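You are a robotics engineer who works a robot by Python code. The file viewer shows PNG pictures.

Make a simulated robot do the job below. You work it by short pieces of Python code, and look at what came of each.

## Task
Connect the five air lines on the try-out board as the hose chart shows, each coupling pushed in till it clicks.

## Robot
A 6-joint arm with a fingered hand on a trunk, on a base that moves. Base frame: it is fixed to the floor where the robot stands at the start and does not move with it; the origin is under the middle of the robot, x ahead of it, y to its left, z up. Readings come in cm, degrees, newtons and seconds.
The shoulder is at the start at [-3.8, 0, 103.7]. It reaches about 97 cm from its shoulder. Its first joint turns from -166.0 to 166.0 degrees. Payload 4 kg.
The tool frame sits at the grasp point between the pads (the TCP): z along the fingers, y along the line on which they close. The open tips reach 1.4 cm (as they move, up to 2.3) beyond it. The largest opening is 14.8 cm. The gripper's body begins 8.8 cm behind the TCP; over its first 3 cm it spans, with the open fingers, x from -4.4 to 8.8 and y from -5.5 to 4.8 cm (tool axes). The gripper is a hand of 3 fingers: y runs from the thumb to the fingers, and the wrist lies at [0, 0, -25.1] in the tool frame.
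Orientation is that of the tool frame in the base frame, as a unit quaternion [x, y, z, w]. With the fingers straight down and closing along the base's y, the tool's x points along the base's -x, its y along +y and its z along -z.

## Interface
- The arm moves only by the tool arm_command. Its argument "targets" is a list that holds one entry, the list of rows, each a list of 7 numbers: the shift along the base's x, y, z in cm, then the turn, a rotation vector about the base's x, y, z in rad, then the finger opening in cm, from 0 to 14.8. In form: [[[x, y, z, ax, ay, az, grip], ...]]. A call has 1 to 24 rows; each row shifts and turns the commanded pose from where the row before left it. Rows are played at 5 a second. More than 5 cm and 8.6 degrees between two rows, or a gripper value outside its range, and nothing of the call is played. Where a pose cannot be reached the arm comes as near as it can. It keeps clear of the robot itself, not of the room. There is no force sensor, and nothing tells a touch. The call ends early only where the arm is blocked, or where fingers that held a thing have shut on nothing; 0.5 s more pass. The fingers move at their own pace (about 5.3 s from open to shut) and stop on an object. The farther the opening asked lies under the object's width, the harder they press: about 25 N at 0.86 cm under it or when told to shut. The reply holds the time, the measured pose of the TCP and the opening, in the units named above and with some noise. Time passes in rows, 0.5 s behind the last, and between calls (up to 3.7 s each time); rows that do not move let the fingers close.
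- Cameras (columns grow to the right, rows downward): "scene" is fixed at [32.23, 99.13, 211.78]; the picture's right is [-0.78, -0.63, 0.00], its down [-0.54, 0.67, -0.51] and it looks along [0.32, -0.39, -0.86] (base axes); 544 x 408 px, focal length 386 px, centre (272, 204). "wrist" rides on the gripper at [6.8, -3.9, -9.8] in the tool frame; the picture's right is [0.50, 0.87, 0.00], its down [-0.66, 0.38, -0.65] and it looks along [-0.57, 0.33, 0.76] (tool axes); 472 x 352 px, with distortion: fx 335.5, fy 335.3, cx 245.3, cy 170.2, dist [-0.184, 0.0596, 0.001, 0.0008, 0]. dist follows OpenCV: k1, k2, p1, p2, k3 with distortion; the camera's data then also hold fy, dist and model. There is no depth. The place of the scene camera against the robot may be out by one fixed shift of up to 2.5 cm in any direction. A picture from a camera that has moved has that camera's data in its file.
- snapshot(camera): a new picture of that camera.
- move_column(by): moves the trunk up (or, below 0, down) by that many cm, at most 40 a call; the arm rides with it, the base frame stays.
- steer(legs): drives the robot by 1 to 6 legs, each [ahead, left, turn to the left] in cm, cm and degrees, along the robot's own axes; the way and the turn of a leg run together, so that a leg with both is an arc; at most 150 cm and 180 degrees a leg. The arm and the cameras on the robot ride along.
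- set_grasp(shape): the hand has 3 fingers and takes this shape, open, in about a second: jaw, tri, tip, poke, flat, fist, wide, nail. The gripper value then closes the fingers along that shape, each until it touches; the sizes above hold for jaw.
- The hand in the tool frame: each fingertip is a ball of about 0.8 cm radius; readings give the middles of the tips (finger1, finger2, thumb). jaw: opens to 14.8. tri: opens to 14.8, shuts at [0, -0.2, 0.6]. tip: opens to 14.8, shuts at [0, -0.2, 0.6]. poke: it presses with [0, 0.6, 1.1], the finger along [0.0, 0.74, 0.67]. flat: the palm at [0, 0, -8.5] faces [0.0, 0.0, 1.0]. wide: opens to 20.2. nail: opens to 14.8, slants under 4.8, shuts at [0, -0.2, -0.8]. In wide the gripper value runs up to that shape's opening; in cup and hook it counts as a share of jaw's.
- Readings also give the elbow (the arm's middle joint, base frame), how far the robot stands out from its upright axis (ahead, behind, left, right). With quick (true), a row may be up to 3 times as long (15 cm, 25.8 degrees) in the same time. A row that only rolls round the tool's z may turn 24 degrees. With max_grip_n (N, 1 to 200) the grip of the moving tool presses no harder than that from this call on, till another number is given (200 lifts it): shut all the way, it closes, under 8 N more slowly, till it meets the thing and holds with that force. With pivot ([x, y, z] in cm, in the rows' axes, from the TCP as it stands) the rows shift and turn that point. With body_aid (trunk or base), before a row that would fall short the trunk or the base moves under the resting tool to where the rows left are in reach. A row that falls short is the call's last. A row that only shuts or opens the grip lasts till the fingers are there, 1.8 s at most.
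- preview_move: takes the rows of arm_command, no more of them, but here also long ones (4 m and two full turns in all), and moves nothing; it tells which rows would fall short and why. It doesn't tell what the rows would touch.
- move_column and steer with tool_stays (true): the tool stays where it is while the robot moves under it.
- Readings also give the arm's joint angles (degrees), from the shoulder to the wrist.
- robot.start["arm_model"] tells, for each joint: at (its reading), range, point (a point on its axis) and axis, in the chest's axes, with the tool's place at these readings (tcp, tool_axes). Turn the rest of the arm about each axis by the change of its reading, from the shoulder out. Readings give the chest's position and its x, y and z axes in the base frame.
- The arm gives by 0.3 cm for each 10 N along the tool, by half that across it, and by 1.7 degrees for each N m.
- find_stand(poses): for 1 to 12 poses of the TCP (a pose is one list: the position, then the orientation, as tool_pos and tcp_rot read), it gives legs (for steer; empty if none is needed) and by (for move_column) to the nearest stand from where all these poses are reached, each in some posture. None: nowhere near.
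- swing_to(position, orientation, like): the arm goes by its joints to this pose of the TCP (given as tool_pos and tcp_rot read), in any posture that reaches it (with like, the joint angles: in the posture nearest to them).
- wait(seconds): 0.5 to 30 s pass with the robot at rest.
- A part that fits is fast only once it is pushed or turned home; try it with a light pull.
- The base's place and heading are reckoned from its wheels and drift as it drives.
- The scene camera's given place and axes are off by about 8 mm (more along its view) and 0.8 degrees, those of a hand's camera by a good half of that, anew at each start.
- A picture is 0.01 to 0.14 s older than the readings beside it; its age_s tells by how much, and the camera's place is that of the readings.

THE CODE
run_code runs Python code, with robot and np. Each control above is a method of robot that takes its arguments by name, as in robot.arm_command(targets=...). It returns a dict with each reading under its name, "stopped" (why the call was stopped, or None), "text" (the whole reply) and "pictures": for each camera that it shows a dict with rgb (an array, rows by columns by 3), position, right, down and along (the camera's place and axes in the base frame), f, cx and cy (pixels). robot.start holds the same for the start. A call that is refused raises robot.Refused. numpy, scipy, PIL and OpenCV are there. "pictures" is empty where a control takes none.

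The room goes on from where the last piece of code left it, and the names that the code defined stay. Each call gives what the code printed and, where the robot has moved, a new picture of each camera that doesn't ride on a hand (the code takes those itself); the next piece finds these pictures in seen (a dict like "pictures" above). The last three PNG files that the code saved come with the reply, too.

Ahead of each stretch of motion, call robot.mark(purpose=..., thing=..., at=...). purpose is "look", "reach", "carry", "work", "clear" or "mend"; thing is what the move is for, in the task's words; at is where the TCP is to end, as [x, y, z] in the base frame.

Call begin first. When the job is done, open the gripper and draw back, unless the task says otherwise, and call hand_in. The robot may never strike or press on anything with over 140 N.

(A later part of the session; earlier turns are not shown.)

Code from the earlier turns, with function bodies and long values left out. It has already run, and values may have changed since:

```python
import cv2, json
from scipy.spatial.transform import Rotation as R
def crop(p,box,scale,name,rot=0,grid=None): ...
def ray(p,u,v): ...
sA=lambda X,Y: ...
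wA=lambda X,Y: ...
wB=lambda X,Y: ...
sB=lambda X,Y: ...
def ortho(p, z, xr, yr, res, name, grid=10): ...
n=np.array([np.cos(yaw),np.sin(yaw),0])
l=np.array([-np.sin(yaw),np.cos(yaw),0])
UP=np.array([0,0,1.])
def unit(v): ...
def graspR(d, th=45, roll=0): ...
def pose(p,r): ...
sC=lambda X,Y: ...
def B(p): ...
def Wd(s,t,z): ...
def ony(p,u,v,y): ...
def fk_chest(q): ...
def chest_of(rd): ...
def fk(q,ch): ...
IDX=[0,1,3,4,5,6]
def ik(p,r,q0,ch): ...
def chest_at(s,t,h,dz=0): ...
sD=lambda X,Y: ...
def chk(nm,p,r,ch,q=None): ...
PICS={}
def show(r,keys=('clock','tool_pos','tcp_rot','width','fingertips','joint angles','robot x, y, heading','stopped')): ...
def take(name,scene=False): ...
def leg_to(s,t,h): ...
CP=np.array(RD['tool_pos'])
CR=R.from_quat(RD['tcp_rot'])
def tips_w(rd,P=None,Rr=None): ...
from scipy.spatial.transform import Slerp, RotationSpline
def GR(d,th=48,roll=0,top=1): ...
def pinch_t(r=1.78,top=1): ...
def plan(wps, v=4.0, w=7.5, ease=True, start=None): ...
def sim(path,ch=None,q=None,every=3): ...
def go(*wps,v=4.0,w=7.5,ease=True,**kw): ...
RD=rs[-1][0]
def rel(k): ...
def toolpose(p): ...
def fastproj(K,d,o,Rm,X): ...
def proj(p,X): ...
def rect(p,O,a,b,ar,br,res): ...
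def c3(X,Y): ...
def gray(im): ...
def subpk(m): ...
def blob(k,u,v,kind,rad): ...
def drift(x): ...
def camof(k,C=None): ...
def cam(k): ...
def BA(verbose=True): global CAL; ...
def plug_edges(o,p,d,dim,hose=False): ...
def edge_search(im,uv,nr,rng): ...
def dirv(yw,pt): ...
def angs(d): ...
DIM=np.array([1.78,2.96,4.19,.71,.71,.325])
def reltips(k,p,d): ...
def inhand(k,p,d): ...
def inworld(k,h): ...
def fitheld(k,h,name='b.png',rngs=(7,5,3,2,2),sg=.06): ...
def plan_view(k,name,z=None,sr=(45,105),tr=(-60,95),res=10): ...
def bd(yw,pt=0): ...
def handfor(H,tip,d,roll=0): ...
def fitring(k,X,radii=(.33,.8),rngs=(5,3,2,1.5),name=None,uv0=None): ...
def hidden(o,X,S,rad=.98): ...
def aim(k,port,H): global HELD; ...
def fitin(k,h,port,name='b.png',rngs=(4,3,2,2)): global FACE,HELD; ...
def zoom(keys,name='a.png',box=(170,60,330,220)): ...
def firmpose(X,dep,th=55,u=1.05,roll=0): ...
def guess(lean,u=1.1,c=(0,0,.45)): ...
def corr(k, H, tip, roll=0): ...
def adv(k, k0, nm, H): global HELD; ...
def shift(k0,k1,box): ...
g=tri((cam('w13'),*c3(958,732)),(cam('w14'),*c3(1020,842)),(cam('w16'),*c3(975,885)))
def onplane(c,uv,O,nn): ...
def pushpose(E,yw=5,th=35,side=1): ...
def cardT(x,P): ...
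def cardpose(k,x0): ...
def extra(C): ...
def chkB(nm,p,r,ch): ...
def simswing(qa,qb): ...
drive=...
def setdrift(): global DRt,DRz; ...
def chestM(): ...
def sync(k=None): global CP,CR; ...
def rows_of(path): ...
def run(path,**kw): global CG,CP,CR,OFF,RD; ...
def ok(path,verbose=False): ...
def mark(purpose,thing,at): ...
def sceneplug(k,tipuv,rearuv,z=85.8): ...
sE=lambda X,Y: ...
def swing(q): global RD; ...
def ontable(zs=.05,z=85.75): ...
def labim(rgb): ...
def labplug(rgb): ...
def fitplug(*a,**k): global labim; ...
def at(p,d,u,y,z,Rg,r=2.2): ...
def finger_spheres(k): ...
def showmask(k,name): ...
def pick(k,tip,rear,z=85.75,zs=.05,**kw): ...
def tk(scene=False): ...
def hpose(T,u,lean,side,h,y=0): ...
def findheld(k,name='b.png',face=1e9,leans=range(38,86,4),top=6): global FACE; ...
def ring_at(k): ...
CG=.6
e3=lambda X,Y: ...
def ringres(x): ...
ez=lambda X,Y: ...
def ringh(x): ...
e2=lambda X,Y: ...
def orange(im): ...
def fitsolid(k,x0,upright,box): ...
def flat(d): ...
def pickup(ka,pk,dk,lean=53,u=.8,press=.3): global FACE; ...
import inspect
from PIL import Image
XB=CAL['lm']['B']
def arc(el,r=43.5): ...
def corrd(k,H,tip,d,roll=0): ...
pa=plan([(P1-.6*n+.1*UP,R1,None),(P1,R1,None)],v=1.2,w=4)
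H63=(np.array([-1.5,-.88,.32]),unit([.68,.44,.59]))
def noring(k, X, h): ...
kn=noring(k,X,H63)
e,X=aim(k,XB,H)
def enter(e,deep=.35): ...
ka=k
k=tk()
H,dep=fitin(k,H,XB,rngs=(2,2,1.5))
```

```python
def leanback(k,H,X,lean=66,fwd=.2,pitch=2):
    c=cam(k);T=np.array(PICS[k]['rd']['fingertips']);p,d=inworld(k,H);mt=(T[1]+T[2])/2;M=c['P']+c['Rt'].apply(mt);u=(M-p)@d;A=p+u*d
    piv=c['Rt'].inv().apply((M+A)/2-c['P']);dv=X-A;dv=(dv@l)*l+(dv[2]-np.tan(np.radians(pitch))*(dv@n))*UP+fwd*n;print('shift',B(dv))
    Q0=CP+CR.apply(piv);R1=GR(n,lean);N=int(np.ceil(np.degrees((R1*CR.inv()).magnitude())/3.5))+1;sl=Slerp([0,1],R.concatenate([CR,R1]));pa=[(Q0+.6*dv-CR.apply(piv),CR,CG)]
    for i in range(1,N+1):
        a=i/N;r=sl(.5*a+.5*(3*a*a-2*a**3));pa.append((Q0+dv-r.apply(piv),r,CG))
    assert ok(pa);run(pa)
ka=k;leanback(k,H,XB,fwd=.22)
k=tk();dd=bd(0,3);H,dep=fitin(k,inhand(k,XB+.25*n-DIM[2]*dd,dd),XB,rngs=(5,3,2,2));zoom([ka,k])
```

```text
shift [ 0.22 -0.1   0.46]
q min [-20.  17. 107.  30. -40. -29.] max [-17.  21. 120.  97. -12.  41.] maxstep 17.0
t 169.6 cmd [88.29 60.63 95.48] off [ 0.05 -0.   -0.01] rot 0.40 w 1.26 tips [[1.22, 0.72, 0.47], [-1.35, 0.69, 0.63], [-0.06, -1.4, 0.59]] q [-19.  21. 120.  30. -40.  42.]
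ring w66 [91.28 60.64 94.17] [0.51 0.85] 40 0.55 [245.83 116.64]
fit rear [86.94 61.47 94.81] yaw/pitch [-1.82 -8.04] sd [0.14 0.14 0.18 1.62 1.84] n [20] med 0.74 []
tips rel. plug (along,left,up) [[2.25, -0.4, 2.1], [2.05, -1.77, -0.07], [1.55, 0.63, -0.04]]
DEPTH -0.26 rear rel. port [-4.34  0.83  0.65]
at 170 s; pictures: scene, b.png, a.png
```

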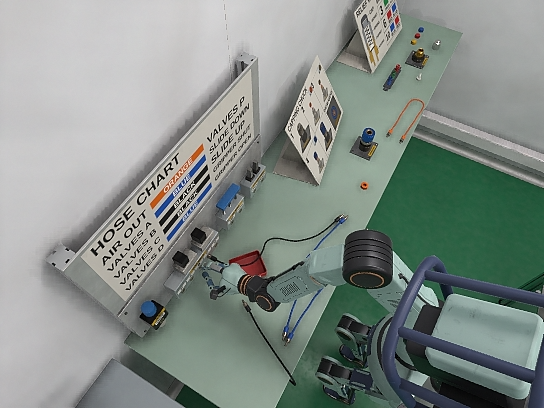

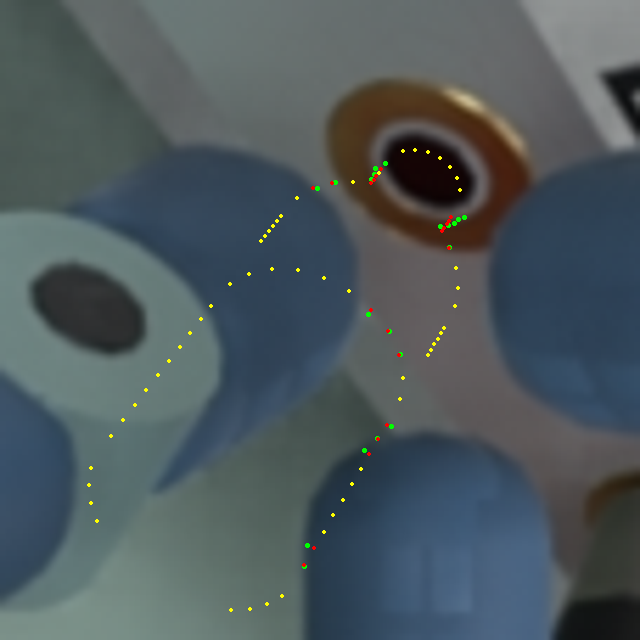

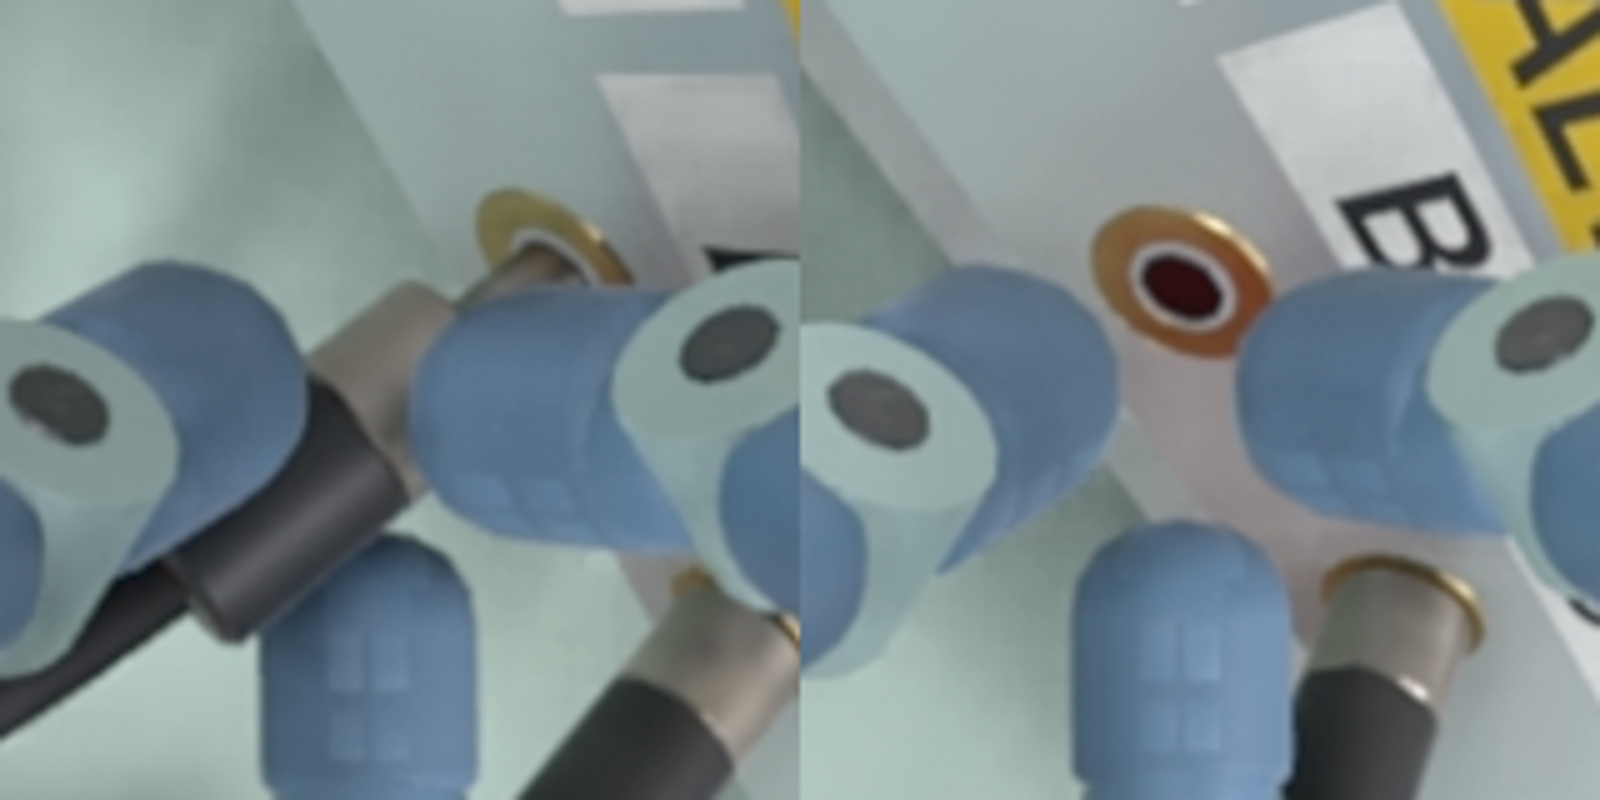

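```python
k=tk(True)
ims=[np.clip((x/255.)**.8*270,0,255).astype(np.uint8)[250:408,190:350] for x in (seen['scene']['rgb'],cam('S'+k)['rgb'])]
Image.fromarray(np.hstack(ims)).resize((1600,790),Image.BICUBIC).save('a.png')
Image.fromarray(cam(k)['rgb']).resize((944,704),Image.BICUBIC).save('w.png')
```

```text
at 176 s; pictures: a.png, w.png
```

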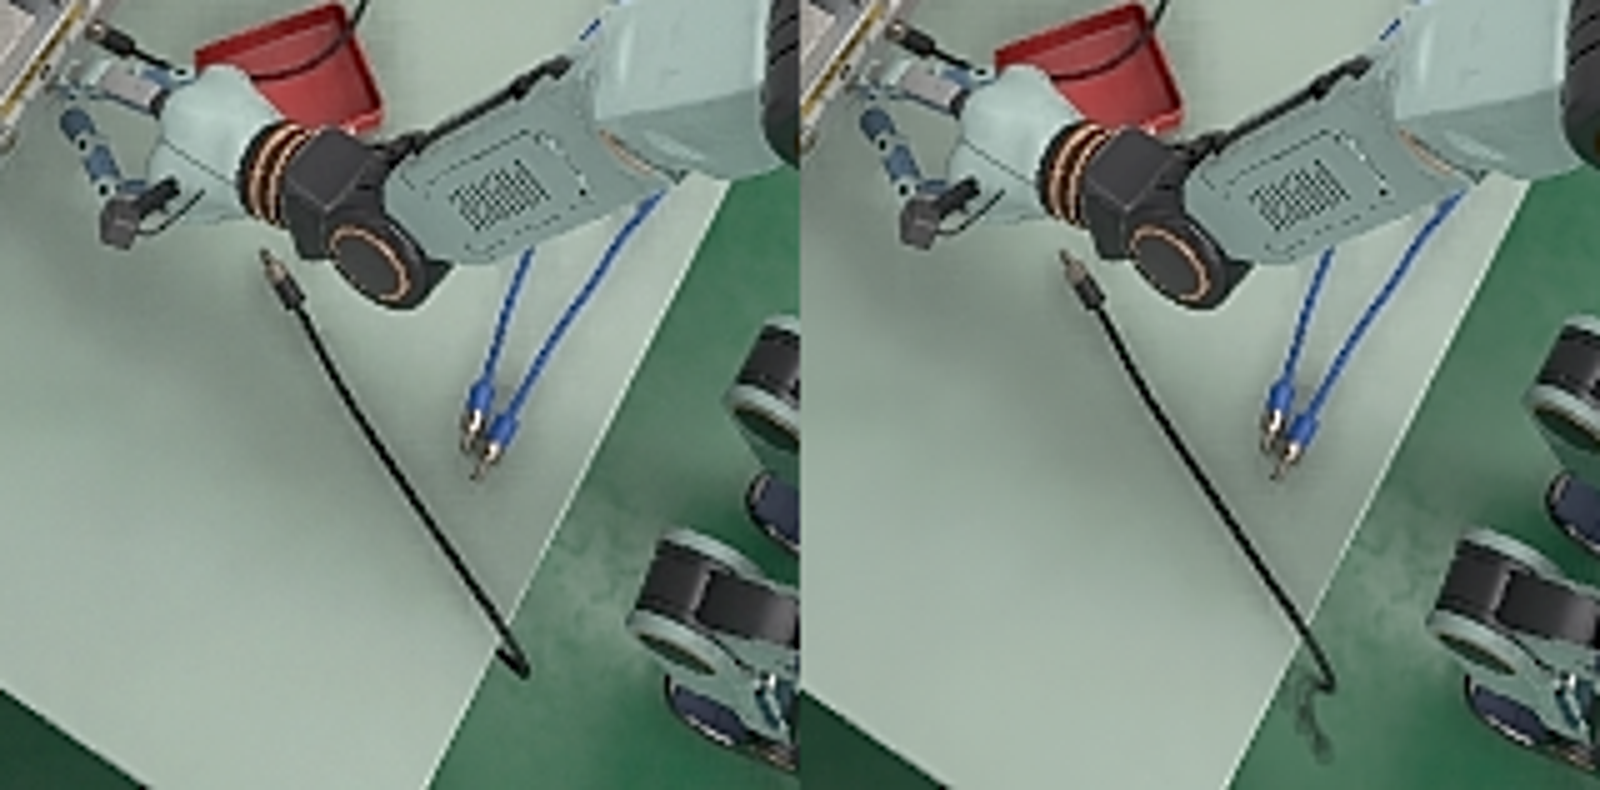

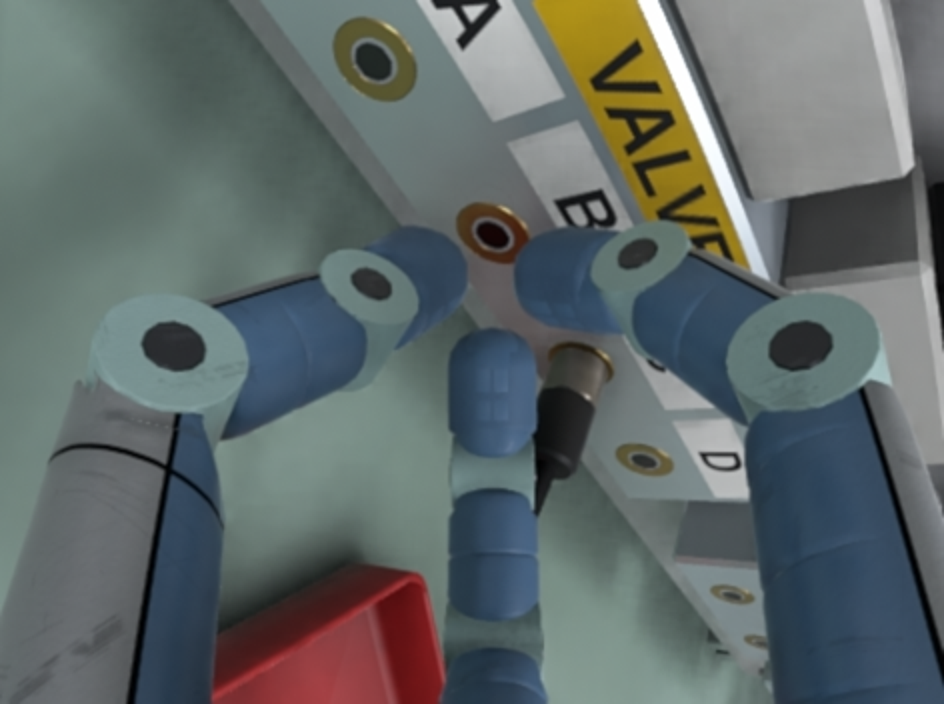

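```python
k0=k;k=tk(True)
ims=[np.clip((x/255.)**.8*270,0,255).astype(np.uint8) for x in (cam('S'+k0)['rgb'],cam('S'+k)['rgb'])]
crop(ims[1],(225,288,325,408),8,'a.png',grid=10)
print(cv2.phaseCorrelate(gray(ims[0])[296:320,234:258].astype(np.float32),gray(ims[1])[296:320,234:258].astype(np.float32)))
plan_view('S'+k,'b.png',sr=(35,100),tr=(0,95),res=10)
```

```text
((-0.053243100594455584, -0.00039024751541738567), 0.9953747899271548)
at 181 s; pictures: a.png, b.png
```

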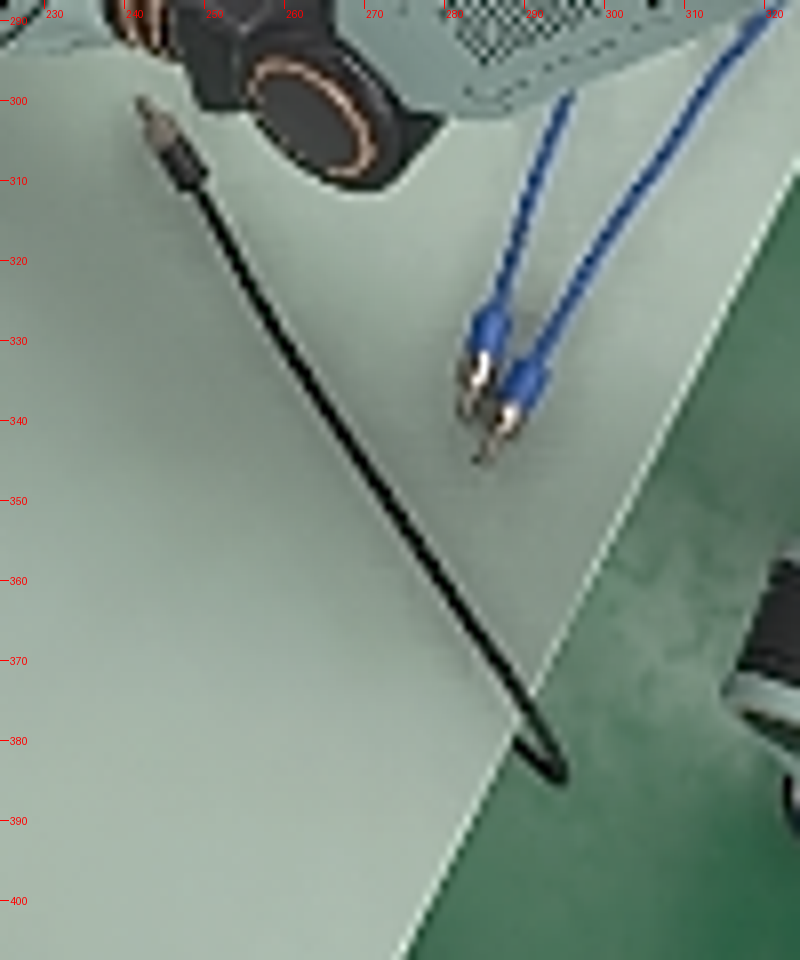

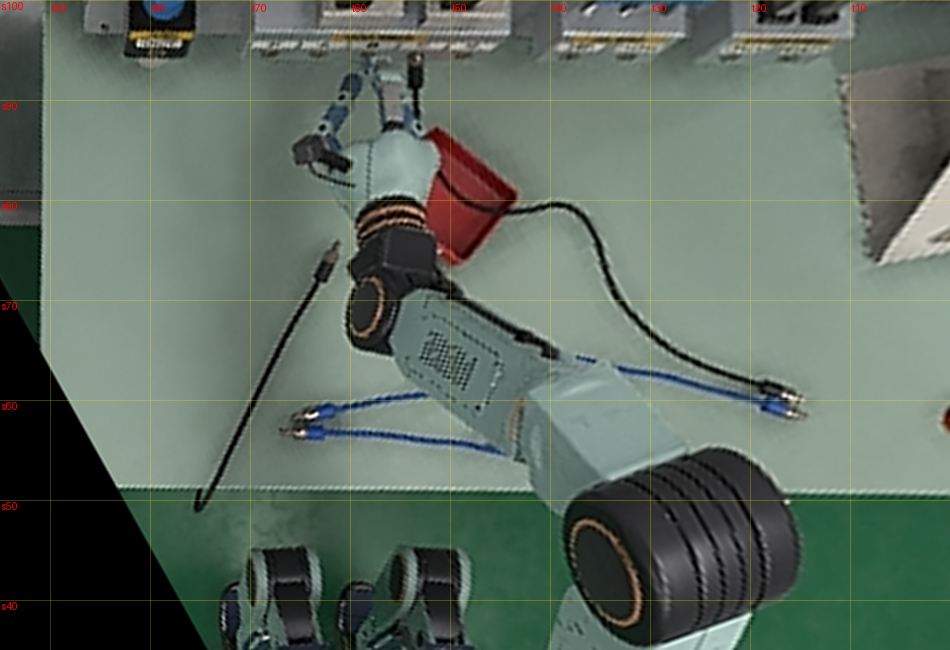

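```python
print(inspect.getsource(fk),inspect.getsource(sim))
def handsph(g):
    r=.8+g/2;S=[]
    for e in(np.array([.866,.5,0]),np.array([-.866,.5,0]),np.array([0,-1.,0])):
        t=e*r+.6*UP;kn=e*(3.85+.42*r)-3.05*UP
        S+=[np.r_[t+(kn-t)*a,.8+.35*a] for a in(0,.33,.66,1)]+[np.r_[kn+(e*3.9-8.8*UP-kn)*a,1.1] for a in(.33,.66,1)]
    S+=[[0,0,-11.5,4.6],[0,0,-15,4.2],[0,0,-19,4.2],[0,0,-25.1,6.5],[7.3,-4.2,-10.5,2.0]]
    return np.array(S)
BOX={'bench':((51,-110,79),(100.3,90.5,85.1)),'blocks':((91.1,18,91),(98,84,99)),'tops':((92.3,18,99),(98,84,109)),'chart':((97.3,12,85),(101,90,142)),'leg':((54,81,0),(60,87,80))}
Bm_=np.stack([n,l,UP])
def clear(P,Rr,g):
    S=handsph(g);Q=(P+Rr.apply(S[:,:3]))@Bm_.T;o={}
    for nm,(a,b) in BOX.items(): o[nm]=(np.linalg.norm(np.maximum(np.maximum(np.array(a)-Q,Q-np.array(b)),0),axis=1)-S[:,3]).min()
    nm=min(o,key=o.get);return round(float(o[nm]),1),nm
def ikB(P,Rr,ch=None):
    ch=ch or chestM();best=None
    for q4 in(-120,0,120):
        s,e=ik(np.array(P,float),Rr,[0,25,0,100,q4,-60,60],ch);s=(s+180)%360-180
        if s[5]>0: s[4]+=180;s[5]*=-1;s[6]+=180;s=(s+180)%360-180
        if s[3]>0 and e<.05 and abs(s[0])<120: return s
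def Rtop(d,top,lean=60):
    # hand for plug direction d with finger 1 on the side `top`
    d=unit(d);u=unit(top-d*(top@d));t=np.radians(lean);z=d*np.sin(t)-u*np.cos(t);y=-d*np.cos(t)-u*np.sin(t)
    return R.from_matrix(np.stack([np.cross(y,z),y,z],1))*R.from_euler('z',-120,degrees=True)
print((Rtop(n,UP,60)*GR(n,60).inv()).magnitude())
dh=unit(-UP+.2*n);Ph=Wd(52,75,59)
for psi in range(100,280,20):
    r=Rtop(dh,bd(psi));q=ikB(Ph,r);print(psi,None if q is None else q[IDX].round(0),clear(Ph,r,6),B(Ph+r.apply([0,0,-25.1])).round(0))
print(RD['joint angles'])
```

```text
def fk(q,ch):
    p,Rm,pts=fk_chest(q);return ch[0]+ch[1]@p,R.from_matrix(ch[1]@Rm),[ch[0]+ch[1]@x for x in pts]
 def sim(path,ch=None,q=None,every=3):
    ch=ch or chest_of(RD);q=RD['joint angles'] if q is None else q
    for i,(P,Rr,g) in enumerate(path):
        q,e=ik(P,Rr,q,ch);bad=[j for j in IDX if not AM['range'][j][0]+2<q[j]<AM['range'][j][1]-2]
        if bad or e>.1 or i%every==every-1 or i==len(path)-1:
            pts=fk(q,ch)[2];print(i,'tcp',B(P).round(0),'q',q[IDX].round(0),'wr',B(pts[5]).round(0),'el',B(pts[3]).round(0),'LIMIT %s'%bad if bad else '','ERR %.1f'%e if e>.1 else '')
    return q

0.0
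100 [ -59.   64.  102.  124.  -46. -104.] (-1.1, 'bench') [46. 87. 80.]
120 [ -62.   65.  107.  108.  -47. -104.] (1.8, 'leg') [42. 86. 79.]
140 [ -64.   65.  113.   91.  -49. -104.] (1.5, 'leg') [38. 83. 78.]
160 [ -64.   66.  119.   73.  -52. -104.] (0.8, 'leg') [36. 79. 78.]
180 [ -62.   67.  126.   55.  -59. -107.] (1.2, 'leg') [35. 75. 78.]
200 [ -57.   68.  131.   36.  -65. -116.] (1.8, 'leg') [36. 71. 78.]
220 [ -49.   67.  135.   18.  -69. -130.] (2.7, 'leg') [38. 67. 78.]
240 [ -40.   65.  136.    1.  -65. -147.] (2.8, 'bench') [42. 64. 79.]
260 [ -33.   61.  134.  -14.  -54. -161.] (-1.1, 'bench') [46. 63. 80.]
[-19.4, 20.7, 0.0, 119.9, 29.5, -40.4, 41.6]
at 181 s; pictures: none, as the robot has not moved
```

```python
def RZ(yw,tilt,spin): return GR(bd(yw),tilt)*R.from_euler('z',spin,degrees=True)
def clr(pa,skip=0): 
    o=[clear(*x)+(i,) for i,x in enumerate(pa)][skip:];print('clearance',min(o));return min(o)[0]
Pp=Wd(43,75,65)
wps=[(Wd(82,62,98),RZ(0,62,-8),7),(Wd(62,71,100),RZ(5,48,-65),7),(Wd(44,77,92),RZ(5,40,-120),7),(Wd(41,76,77),RZ(5,40,-160),7),(Pp,RZ(5,42,-180),7)]
pa=plan(wps,v=4.2,w=8);print(len(pa));g=ok(pa,True);cl=clr(pa,2);assert g and cl>1.5
mark('mend','hanging plug of the black hose',Wd(52,75,59));run(pa)
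k=tk(True)
Image.fromarray(np.clip((cam(k)['rgb']/255.)**.7*280,0,255).astype(np.uint8)).resize((1416,1056),Image.BICUBIC).save('w.png')
```

```text
26
q min [ -89.   -6.  120.   30.  -59. -100.] max [-19.  61. 146. 106. -36.  42.] maxstep 13.0
would fall short: row 16, 17, 18, 19, 20, 21, 22, 23, 24 (row 16: the arm would meet the robot's body; short by 2.6 cm and 9.0 degrees; another posture of the arm reaches the last pose; with body_aid the robot looks for a place from which the rows are in reach)
2 tcp [80. 63. 98.] q [-26.   9. 130.  43. -37.  20.] wr [ 58.  62. 110.] el [ 40.  51. 138.]  
5 tcp [72. 66. 99.] q [-36.   0. 138.  58. -36. -13.] wr [ 51.  64. 113.] el [ 35.  49. 140.]  
8 tcp [ 65.  70. 100.] q [-50.  -5. 140.  81. -38. -50.] wr [ 46.  68. 116.] el [ 32.  47. 141.]  
11 tcp [57. 73. 99.] q [-65.  -6. 142.  97. -47. -75.] wr [ 39.  71. 117.] el [ 32.  47. 141.]  
14 tcp [48. 76. 96.] q [-82.   1. 143. 104. -53. -88.] wr [ 31.  74. 114.] el [ 33.  51. 140.]  
17 tcp [43. 77. 90.] q [-88.  11. 144. 104. -52. -99.] wr [ 27.  76. 110.] el [ 32.  57. 139.]  
18 tcp [42. 77. 88.] q [ -89.   16.  145.  100.  -51. -100.] wr [ 26.  75. 107.] el [ 32.  60. 138.] LIMIT [3] 
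19 tcp [42. 77. 85.] q [-89.  21. 146.  95. -51. -99.] wr [ 26.  75. 104.] el [ 32.  64. 136.] LIMIT [3] 
20 tcp [41. 76. 82.] q [-89.  28. 146.  89. -50. -98.] wr [ 25.  75. 101.] el [ 31.  68. 134.] LIMIT [3] 
21 tcp [41. 76. 78.] q [-88.  35. 146.  83. -51. -98.] wr [25. 75. 97.] el [ 31.  71. 131.] LIMIT [3] 
23 tcp [42. 75. 70.] q [-84.  52. 141.  70. -55. -97.] wr [25. 74. 89.] el [ 32.  78. 123.]  
25 tcp [43. 75. 65.] q [ -80.   61.  137.   64.  -59. -100.] wr [26. 74. 84.] el [ 34.  81. 117.]  
clearance (5.4, 'bench', 19)
Traceback (most recent call last):
  File "code95", line 6, in <module>
    pa=plan(wps,v=4.2,w=8);print(len(pa));g=ok(pa,True);cl=clr(pa,2);assert g and cl>1.5
                                                                            ^^^^^^^^^^^^
AssertionError
at 185 s; pictures: scene
```

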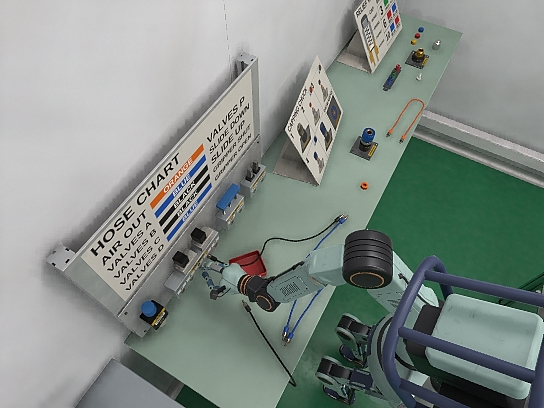

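```python
Pp=Wd(44.5,76,64)
wps=[(Wd(82,62,98),RZ(0,60,-8),7),(Wd(62,72,99),RZ(5,34,-60),7),(Wd(45,79,92),RZ(5,14,-115),7),(Wd(42.5,78,77),RZ(5,16,-158),7),(Pp,RZ(5,30,-180),7)]
pa=plan(wps,v=4.2,w=8);print(len(pa));g=ok(pa,True);cl=clr(pa,2);assert g and cl>1.5
mark('mend','hanging plug of the black hose',Wd(52,75,59));run(pa)
k=tk(True)
Image.fromarray(np.clip((cam(k)['rgb']/255.)**.7*280,0,255).astype(np.uint8)).resize((1416,1056),Image.BICUBIC).save('w.png')
```

```text
27
q min [ -72.   -5.  120.   30.  -46. -147.] max [-19.  55. 139. 143. -25.  42.] maxstep 18.0
would fall short: row 15, 16, 17, 18, 19, 20, 21, 22, 23, 24 (row 15: the arm would meet the robot's body; short by 0.8 cm and 3.0 degrees; another posture of the arm reaches the last pose; with body_aid the robot looks for a place from which the rows are in reach)
2 tcp [80. 63. 98.] q [-26.   8. 129.  46. -33.  17.] wr [ 59.  62. 111.] el [ 40.  51. 138.]  
5 tcp [72. 66. 99.] q [-35.  -1. 134.  73. -26. -26.] wr [ 53.  65. 115.] el [ 35.  49. 140.]  
8 tcp [65. 71. 99.] q [-46.  -4. 132. 110. -31. -76.] wr [ 49.  69. 119.] el [ 33.  47. 140.]  
11 tcp [57. 74. 98.] q [ -57.   -5.  132.  127.  -38. -104.] wr [ 45.  72. 120.] el [ 32.  47. 141.]  
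14 tcp [49. 78. 95.] q [ -68.   -1.  132.  137.  -41. -124.] wr [ 40.  76. 119.] el [ 33.  50. 140.]  
17 tcp [45. 79. 91.] q [ -71.    6.  132.  142.  -39. -145.] wr [ 38.  78. 115.] el [ 34.  54. 139.]  
20 tcp [43. 79. 83.] q [ -72.   16.  137.  123.  -29. -145.] wr [ 36.  78. 107.] el [ 36.  60. 137.]  
23 tcp [43. 78. 73.] q [ -72.   35.  139.   79.  -30. -120.] wr [34. 77. 96.] el [ 38.  70. 130.]  
26 tcp [45. 76. 64.] q [ -70.   55.  136.   56.  -46. -107.] wr [32. 75. 86.] el [ 39.  78. 120.]  
clearance (3.2, 'bench', 19)
Traceback (most recent call last):
  File "code96", line 3, in <module>
    pa=plan(wps,v=4.2,w=8);print(len(pa));g=ok(pa,True);cl=clr(pa,2);assert g and cl>1.5
                                                                            ^^^^^^^^^^^^
AssertionError
at 187 s; pictures: scene
```

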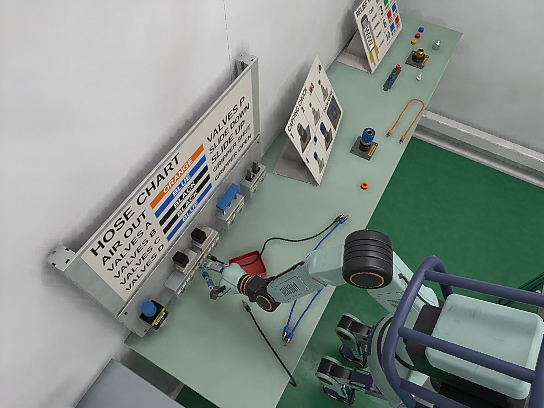

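```python
mark('mend','hanging plug of the black hose',Wd(52,75,59))
x,y,h0=RD['robot x, y, heading'];print(B([x,y,0]))
drive(19,46,h0);setdrift();sync()
wps=[(Wd(62,71,99),RZ(5,44,-60),7),(Wd(45,79,92),RZ(5,26,-115),7),(Wd(42.5,78,77),RZ(5,24,-158),7),(Pp,RZ(5,32,-180),7)]
pa=plan(wps,v=4.2,w=8.2);print(len(pa));g=ok(pa,True);cl=clr(pa);assert g and cl>1.5
run(pa)
k=tk(True)
Image.fromarray(np.clip((cam(k)['rgb']/255.)**.7*280,0,255).astype(np.uint8)).resize((1416,1056),Image.BICUBIC).save('w.png')
```

```text
[28.7  46.33  0.  ]
{'clock': 188.1, 'tool_pos': [67.73, 72.14, 95.58], 'tcp_rot': [0.79, 0.284, 0.536, 0.096], 'width': 1.26, 'fingertips': [[1.22, 0.72, 0.47], [-1.35, 0.69, 0.63], [-0.06, -1.4, 0.59]], 'joint angles': [-19.4, 20.6, 0.0, 119.9, 29.8, -40.3, 41.0], 'robot x, y, heading': [11.45, 48.73, 9.4], 'stopped': None}
26
q min [ -63.    1.  120.   30.  -44. -138.] max [-19.  53. 134. 122. -25.  41.] maxstep 17.0
would fall short: row 16 (row 16: the arm would meet the robot's body; short by 1.6 cm and 7.0 degrees; another posture of the arm reaches the last pose; with body_aid the robot looks for a place from which the rows are in reach)
2 tcp [74. 63. 98.] q [-23.  13. 124.  36. -33.  19.] wr [ 53.  62. 110.] el [ 33.  51. 137.]  
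5 tcp [69. 67. 99.] q [-31.   6. 126.  60. -26. -23.] wr [ 49.  65. 114.] el [ 29.  51. 139.]  
8 tcp [62. 71. 99.] q [-41.   3. 126.  94. -29. -71.] wr [ 45.  69. 117.] el [ 26.  50. 139.]  
11 tcp [55. 75. 98.] q [ -51.    1.  128.  109.  -33. -100.] wr [ 40.  73. 118.] el [ 25.  50. 140.]  
14 tcp [47. 78. 94.] q [ -61.    5.  129.  119.  -37. -121.] wr [ 35.  77. 116.] el [ 26.  53. 139.]  
17 tcp [44. 79. 89.] q [ -63.   11.  131.  117.  -34. -137.] wr [ 33.  78. 112.] el [ 27.  56. 138.]  
20 tcp [43. 78. 80.] q [ -61.   23.  134.   94.  -29. -134.] wr [ 32.  77. 103.] el [ 30.  63. 134.]  
23 tcp [43. 77. 69.] q [ -59.   44.  133.   59.  -38. -119.] wr [31. 76. 91.] el [ 35.  71. 125.]  
25 tcp [44. 76. 64.] q [ -56.   53.  130.   50.  -44. -118.] wr [31. 75. 85.] el [ 37.  73. 120.]  
clearance (3.6, 'bench', 19)
Traceback (most recent call last):
  File "code97", line 5, in <module>
    pa=plan(wps,v=4.2,w=8.2);print(len(pa));g=ok(pa,True);cl=clr(pa);assert g and cl>1.5
                                                                            ^^^^^^^^^^^^
AssertionError
at 188 s; pictures: scene
```

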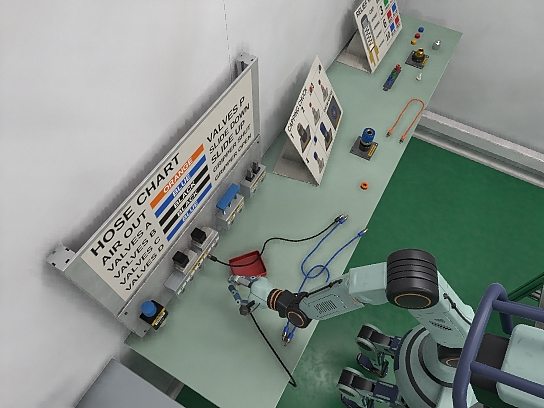

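```python
wps=[(Wd(62,69,99),RZ(5,42,-60),5),(Wd(44,74,92),RZ(10,20,-115),5),(Wd(41.5,75,77),RZ(10,18,-158),7),(Pp,RZ(5,32,-180),7)]
pa=plan(wps,v=4.2,w=8.2);print(len(pa));g=ok(pa);cl=clr(pa);assert g and cl>1.5
run(pa)
k=tk(True)
Image.fromarray(np.clip((cam(k)['rgb']/255.)**.7*280,0,255).astype(np.uint8)).resize((1416,1056),Image.BICUBIC).save('w.png')
```

```text
26
q min [ -57.   -4.  120.   30.  -44. -156.] max [-19.  53. 139. 133. -21.  41.] maxstep 19.0
clearance (4.5, 'bench', 18)
t 191.3 cmd [51.25 72.1  96.73] off [-0.09  0.1  -0.16] rot 0.18 w 4.92 tips [[2.9, 1.63, 0.63], [-2.85, 1.53, 0.6], [0.07, -3.29, 0.53]] q [ -49.   -3.  133.  121.  -29. -120.]
t 194.4 cmd [44.5 76.  64. ] off [ 0.04  0.09 -0.08] rot 0.16 w 6.97 tips [[3.68, 2.15, 0.54], [-3.71, 2.14, 0.69], [0.02, -4.34, 0.6]] q [ -56.   53.  130.   50.  -44. -118.]
at 194 s; pictures: scene, w.png
```

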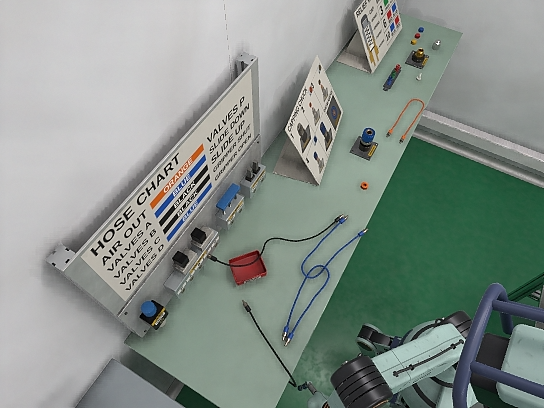

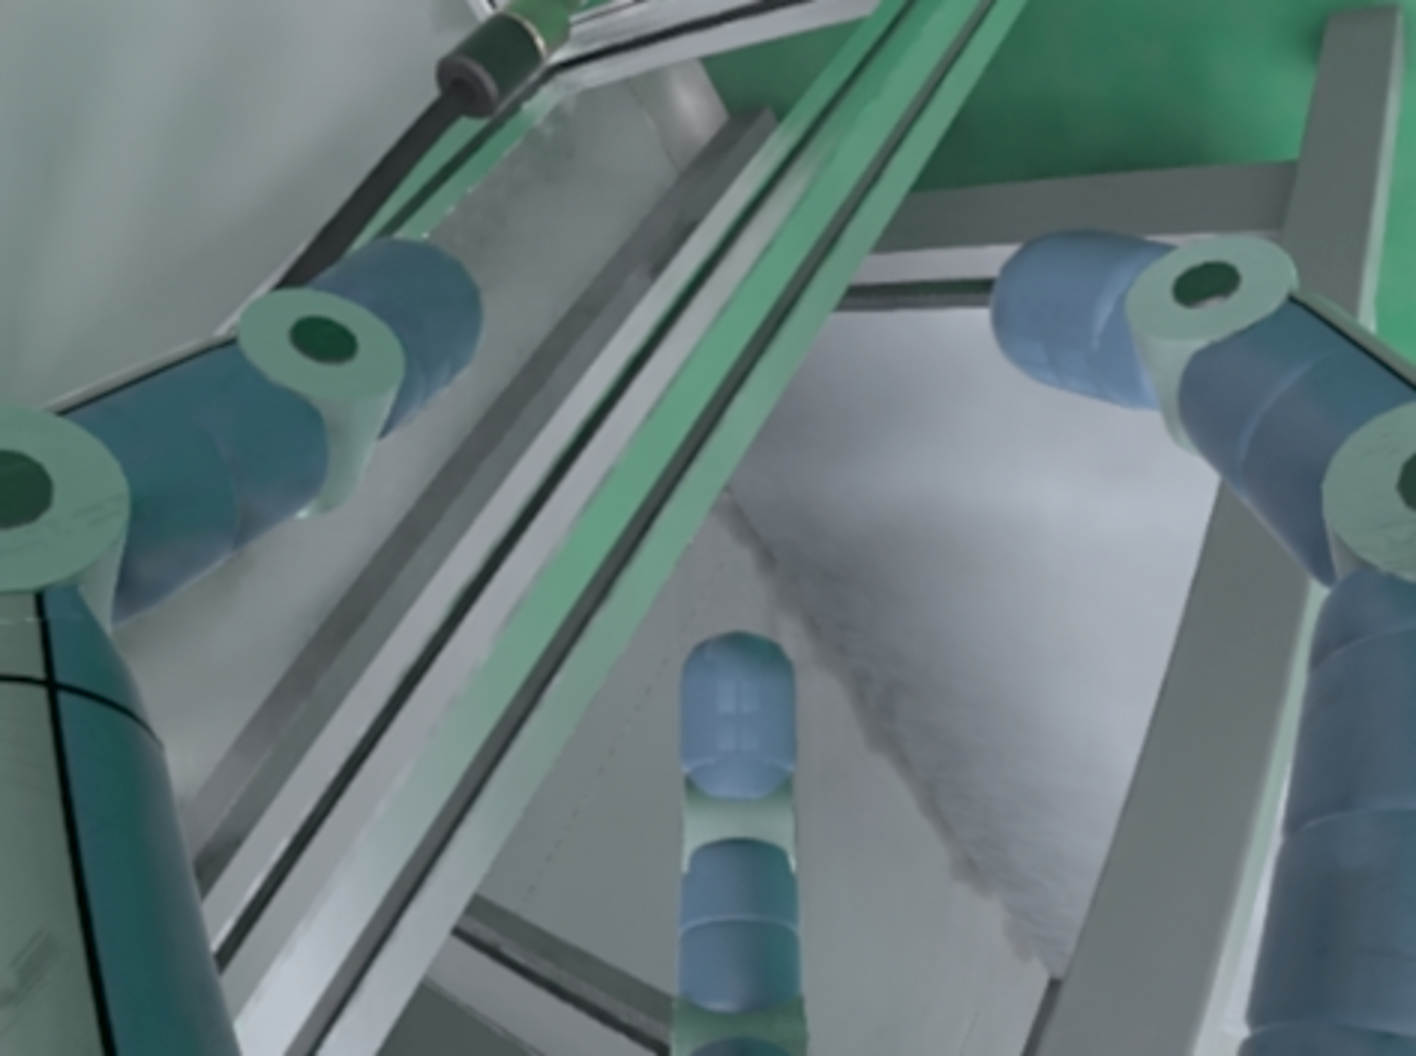

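```python
ka=k;c=cam(k);o,r=ray(c,*c3(468,88));FACE=1e9
for D in(18,20,22): print(B(o+D*r))
p,d=fitplug([k],o+20*r,unit(-UP+.1*n),rngs=(5,3,2,2),hose=True,prior=lambda p,d:[d@n/.2,d@l/.2]);print(B(d))
k=tk();k2=tk();zoom([ka,k,k2],box=(90,0,230,100))
```

```text
[50.93 71.92 59.06]
[52.48 72.3  57.86]
[54.04 72.67 56.67]
fit rear [52.44 72.29 57.77] yaw/pitch [ 23.93 -73.74] sd [0.19 0.08 0.14 0.87 1.76] n [48] med 0.59 []
[ 0.27  0.07 -0.96]
at 194 s; pictures: c.png, a.png
```

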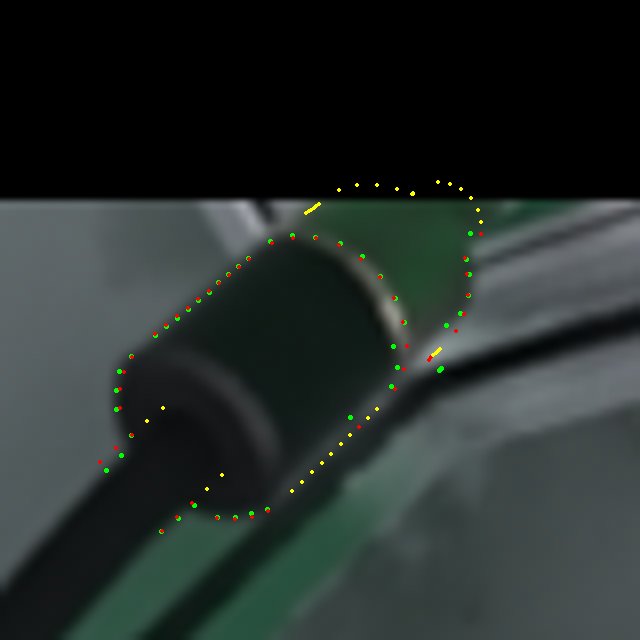

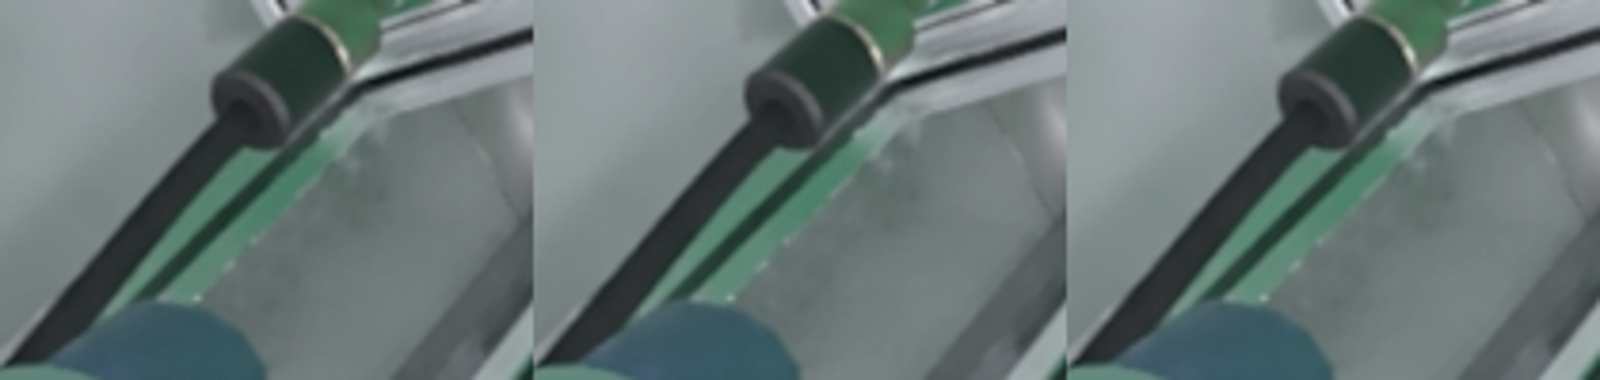

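```python
def grippose(p,d,top,lean=61,u=1.05):
    r=Rtop(d,top,lean);return p+u*d-r.apply([-.05,-.03,.57]),r,unit(top-d*(top@d))
topv=bd(195);Pg,Rg,uv_=grippose(p,d,topv)
pa=plan([(Pg+3.2*uv_-1.0*d,Rg,5)],v=2.5,w=6);assert ok(pa);clr(pa);print(clear(Pg,Rg,5))
mark('mend','hanging plug of the black hose',Pg);run(pa)
k=tk();kb=k;p2,d2=fitplug([k],p,d,rngs=(9,6,4,3,2,2),hose=True,name='b.png');p3,d3=fitplug([ka,k],p2,d2,rngs=(4,3,2,2),hose=True);print(B(d2),B(d3))
Image.fromarray(np.clip((cam(k)['rgb']/255.)**.7*280,0,255).astype(np.uint8)).resize((944,704),Image.BICUBIC).save('w.png')
```

```text
q min [ -56.   53.  127.   26.  -71. -118.] max [ -43.   71.  130.   50.  -44. -113.] maxstep 6.0
clearance (6.6, 'leg', 2)
(4.3, 'leg')
t 195.9 cmd [49.06 71.38 57.18] off [-0.05 -0.05  0.03] rot 0.05 w 4.96 tips [[2.87, 1.66, 0.53], [-2.91, 1.78, 0.67], [0.06, -3.28, 0.65]] q [ -43.   71.  127.   26.  -72. -114.]
fit rear [53.26 72.36 57.11] yaw/pitch [ 42.68 -66.93] sd [0.07 0.09 0.03 0.67 1.01] n [70] med 0.96 []
fit rear [53.34 72.42 57.13] yaw/pitch [ 40.68 -71.78] sd [0.02 0.02 0.01 0.58 0.38] n [56, 70] med 0.85 []
[ 0.33  0.22 -0.92] [ 0.27  0.16 -0.95]
at 196 s; pictures: scene, b.png, c.png, w.png
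```

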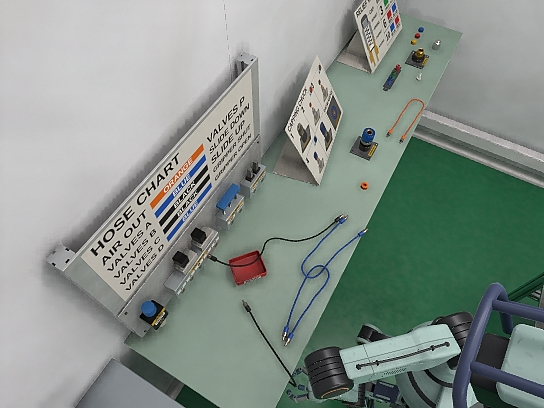

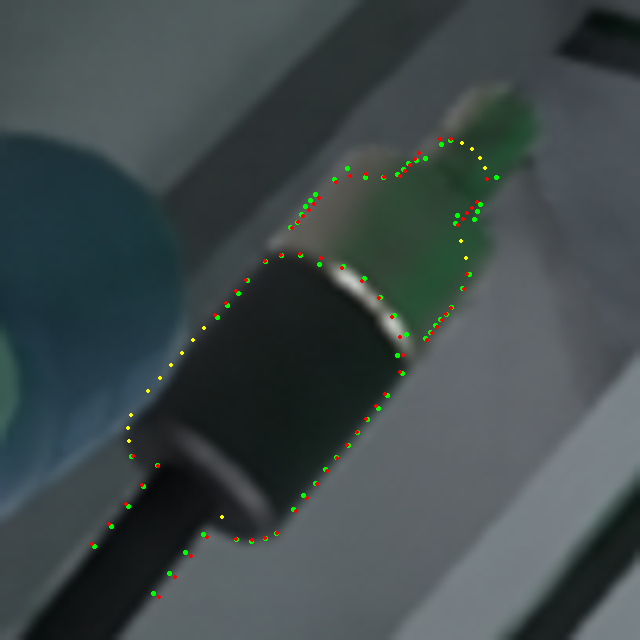

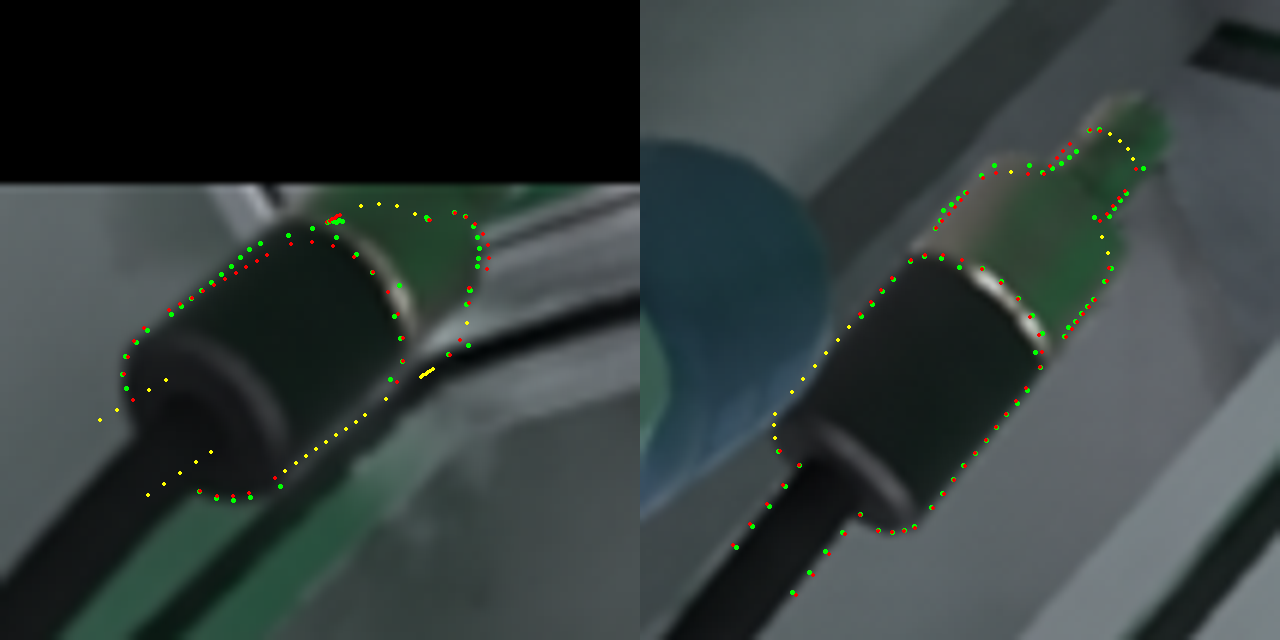

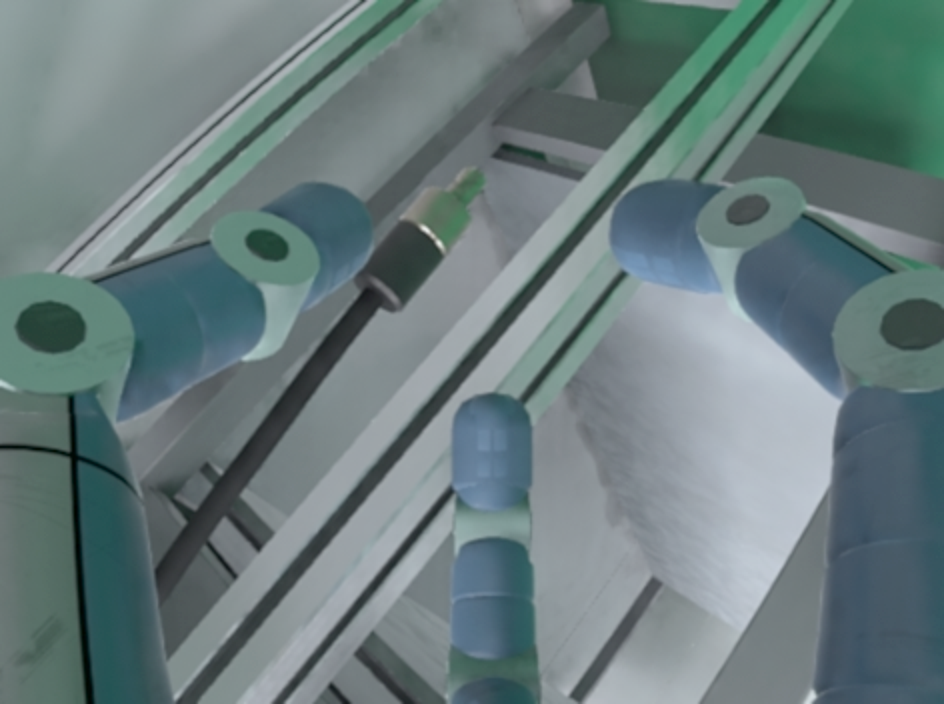

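```python
def dfromtip(k,p,uv):
    o,r=ray(cam(k),*uv);a=(p-o)@r;h2=DIM[2]**2-np.sum((o+a*r-p)**2);return unit(o+(a+np.sqrt(max(h2,0)))*r-p)
d0=dfromtip(k,p3,(236.5,89.5));print(B(d0))
p2,d2=fitplug([k],p3,d0,rngs=(3,2,2),hose=True,name='b.png');p,d=fitplug([ka,k],p3,d0,rngs=(3,2,2),hose=True);print(B(d2),B(d))
```

```text
[ 0.16  0.08 -0.98]
fit rear [53.63 72.69 57.11] yaw/pitch [ 17.31 -84.43] sd [0.07 0.09 0.04 6.6  0.89] n [77] med 0.81 []
fit rear [53.41 72.49 57.18] yaw/pitch [ 24.04 -82.81] sd [0.01 0.01 0.01 1.97 0.45] n [53, 75] med 0.65 []
[ 0.1   0.01 -1.  ] [ 0.12  0.03 -0.99]
at 196 s; pictures: b.png, c.png
```

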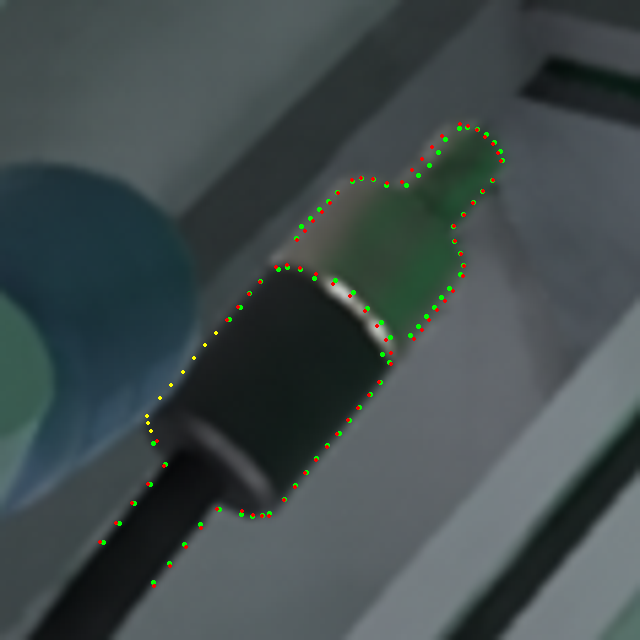

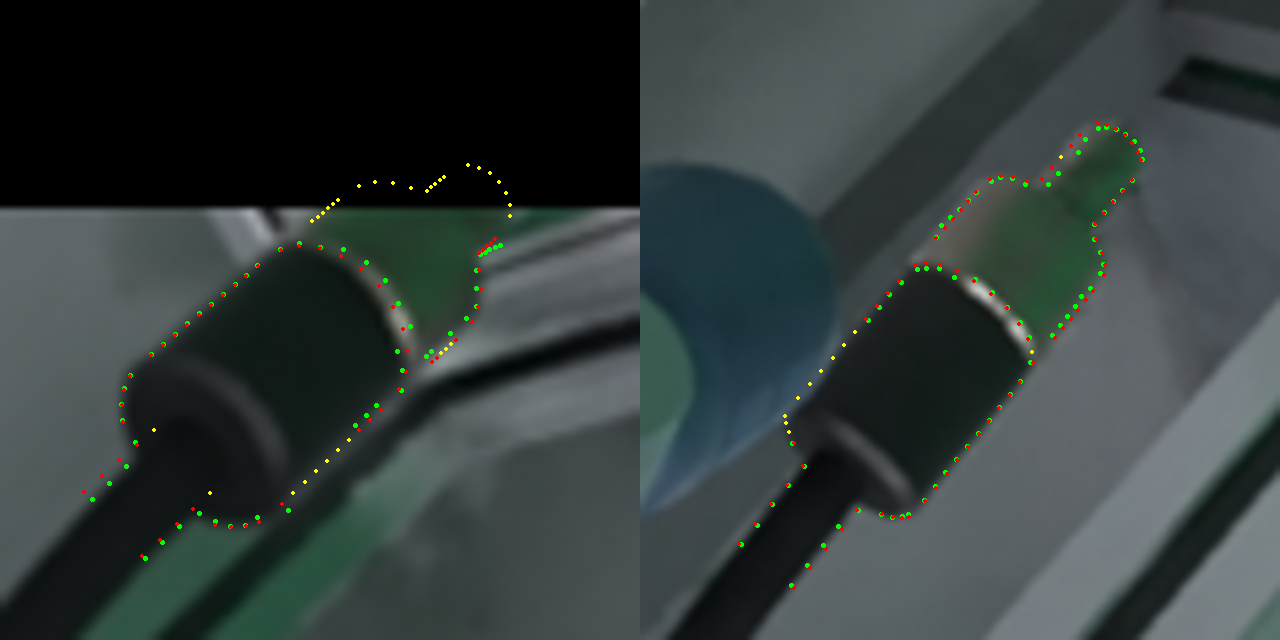

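```python
def firmgrip(k,p,d,top,lean=64,u=1.1,N=14):
    Pg,Rg,uv_=grippose(p,d,top,lean,u);off=cam(k)['P']-CP;Pg=Pg-.5*off
    pa=plan([(Pg+1.2*uv_,Rg,4),(Pg,Rg,3)],v=1.5,w=5);assert ok(pa);clr(pa)
    run(pa+[(Pg,Rg,2.4),(Pg,Rg,.6),(Pg,Rg,.6)],max_grip_n=N)
firmgrip(k,p,d,topv)
k=tk();H=findheld(k);zoom([k])
```

```text
q min [ -43.   63.  121.   24.  -72. -122.] max [ -38.   71.  127.   26.  -47. -114.] maxstep 9.0
clearance (3.5, 'leg', 4)
t 198.6 cmd [53.19 72.46 56.53] off [-0.14  0.05 -0.08] rot 0.30 w 2.11 tips [[0.73, 0.45, 0.23], [-1.12, 0.78, 0.27], [-0.04, -1.56, 0.35]] q [ -38.   63.  121.   25.  -47. -122.]
search [ 0.52 63.75  0.89  0.14  0.06] 1.0300299395756087
fit rear [53.59 72.44 57.06] yaw/pitch [ 26.2  -80.09] sd [0.03 0.06 0.03 1.99 0.38] n [43] med 0.34 []
tips rel. plug (along,left,up) [[1.08, 0.22, -1.27], [0.56, 1.39, 0.1], [0.51, -1.18, 0.26]]
in hand [-0.57 -0.51 -0.25] [0.34 0.21 0.92] tip [0.86 0.36 3.59] lean 66.5 side -0.5
at 199 s; pictures: scene, b.png, a.png
```

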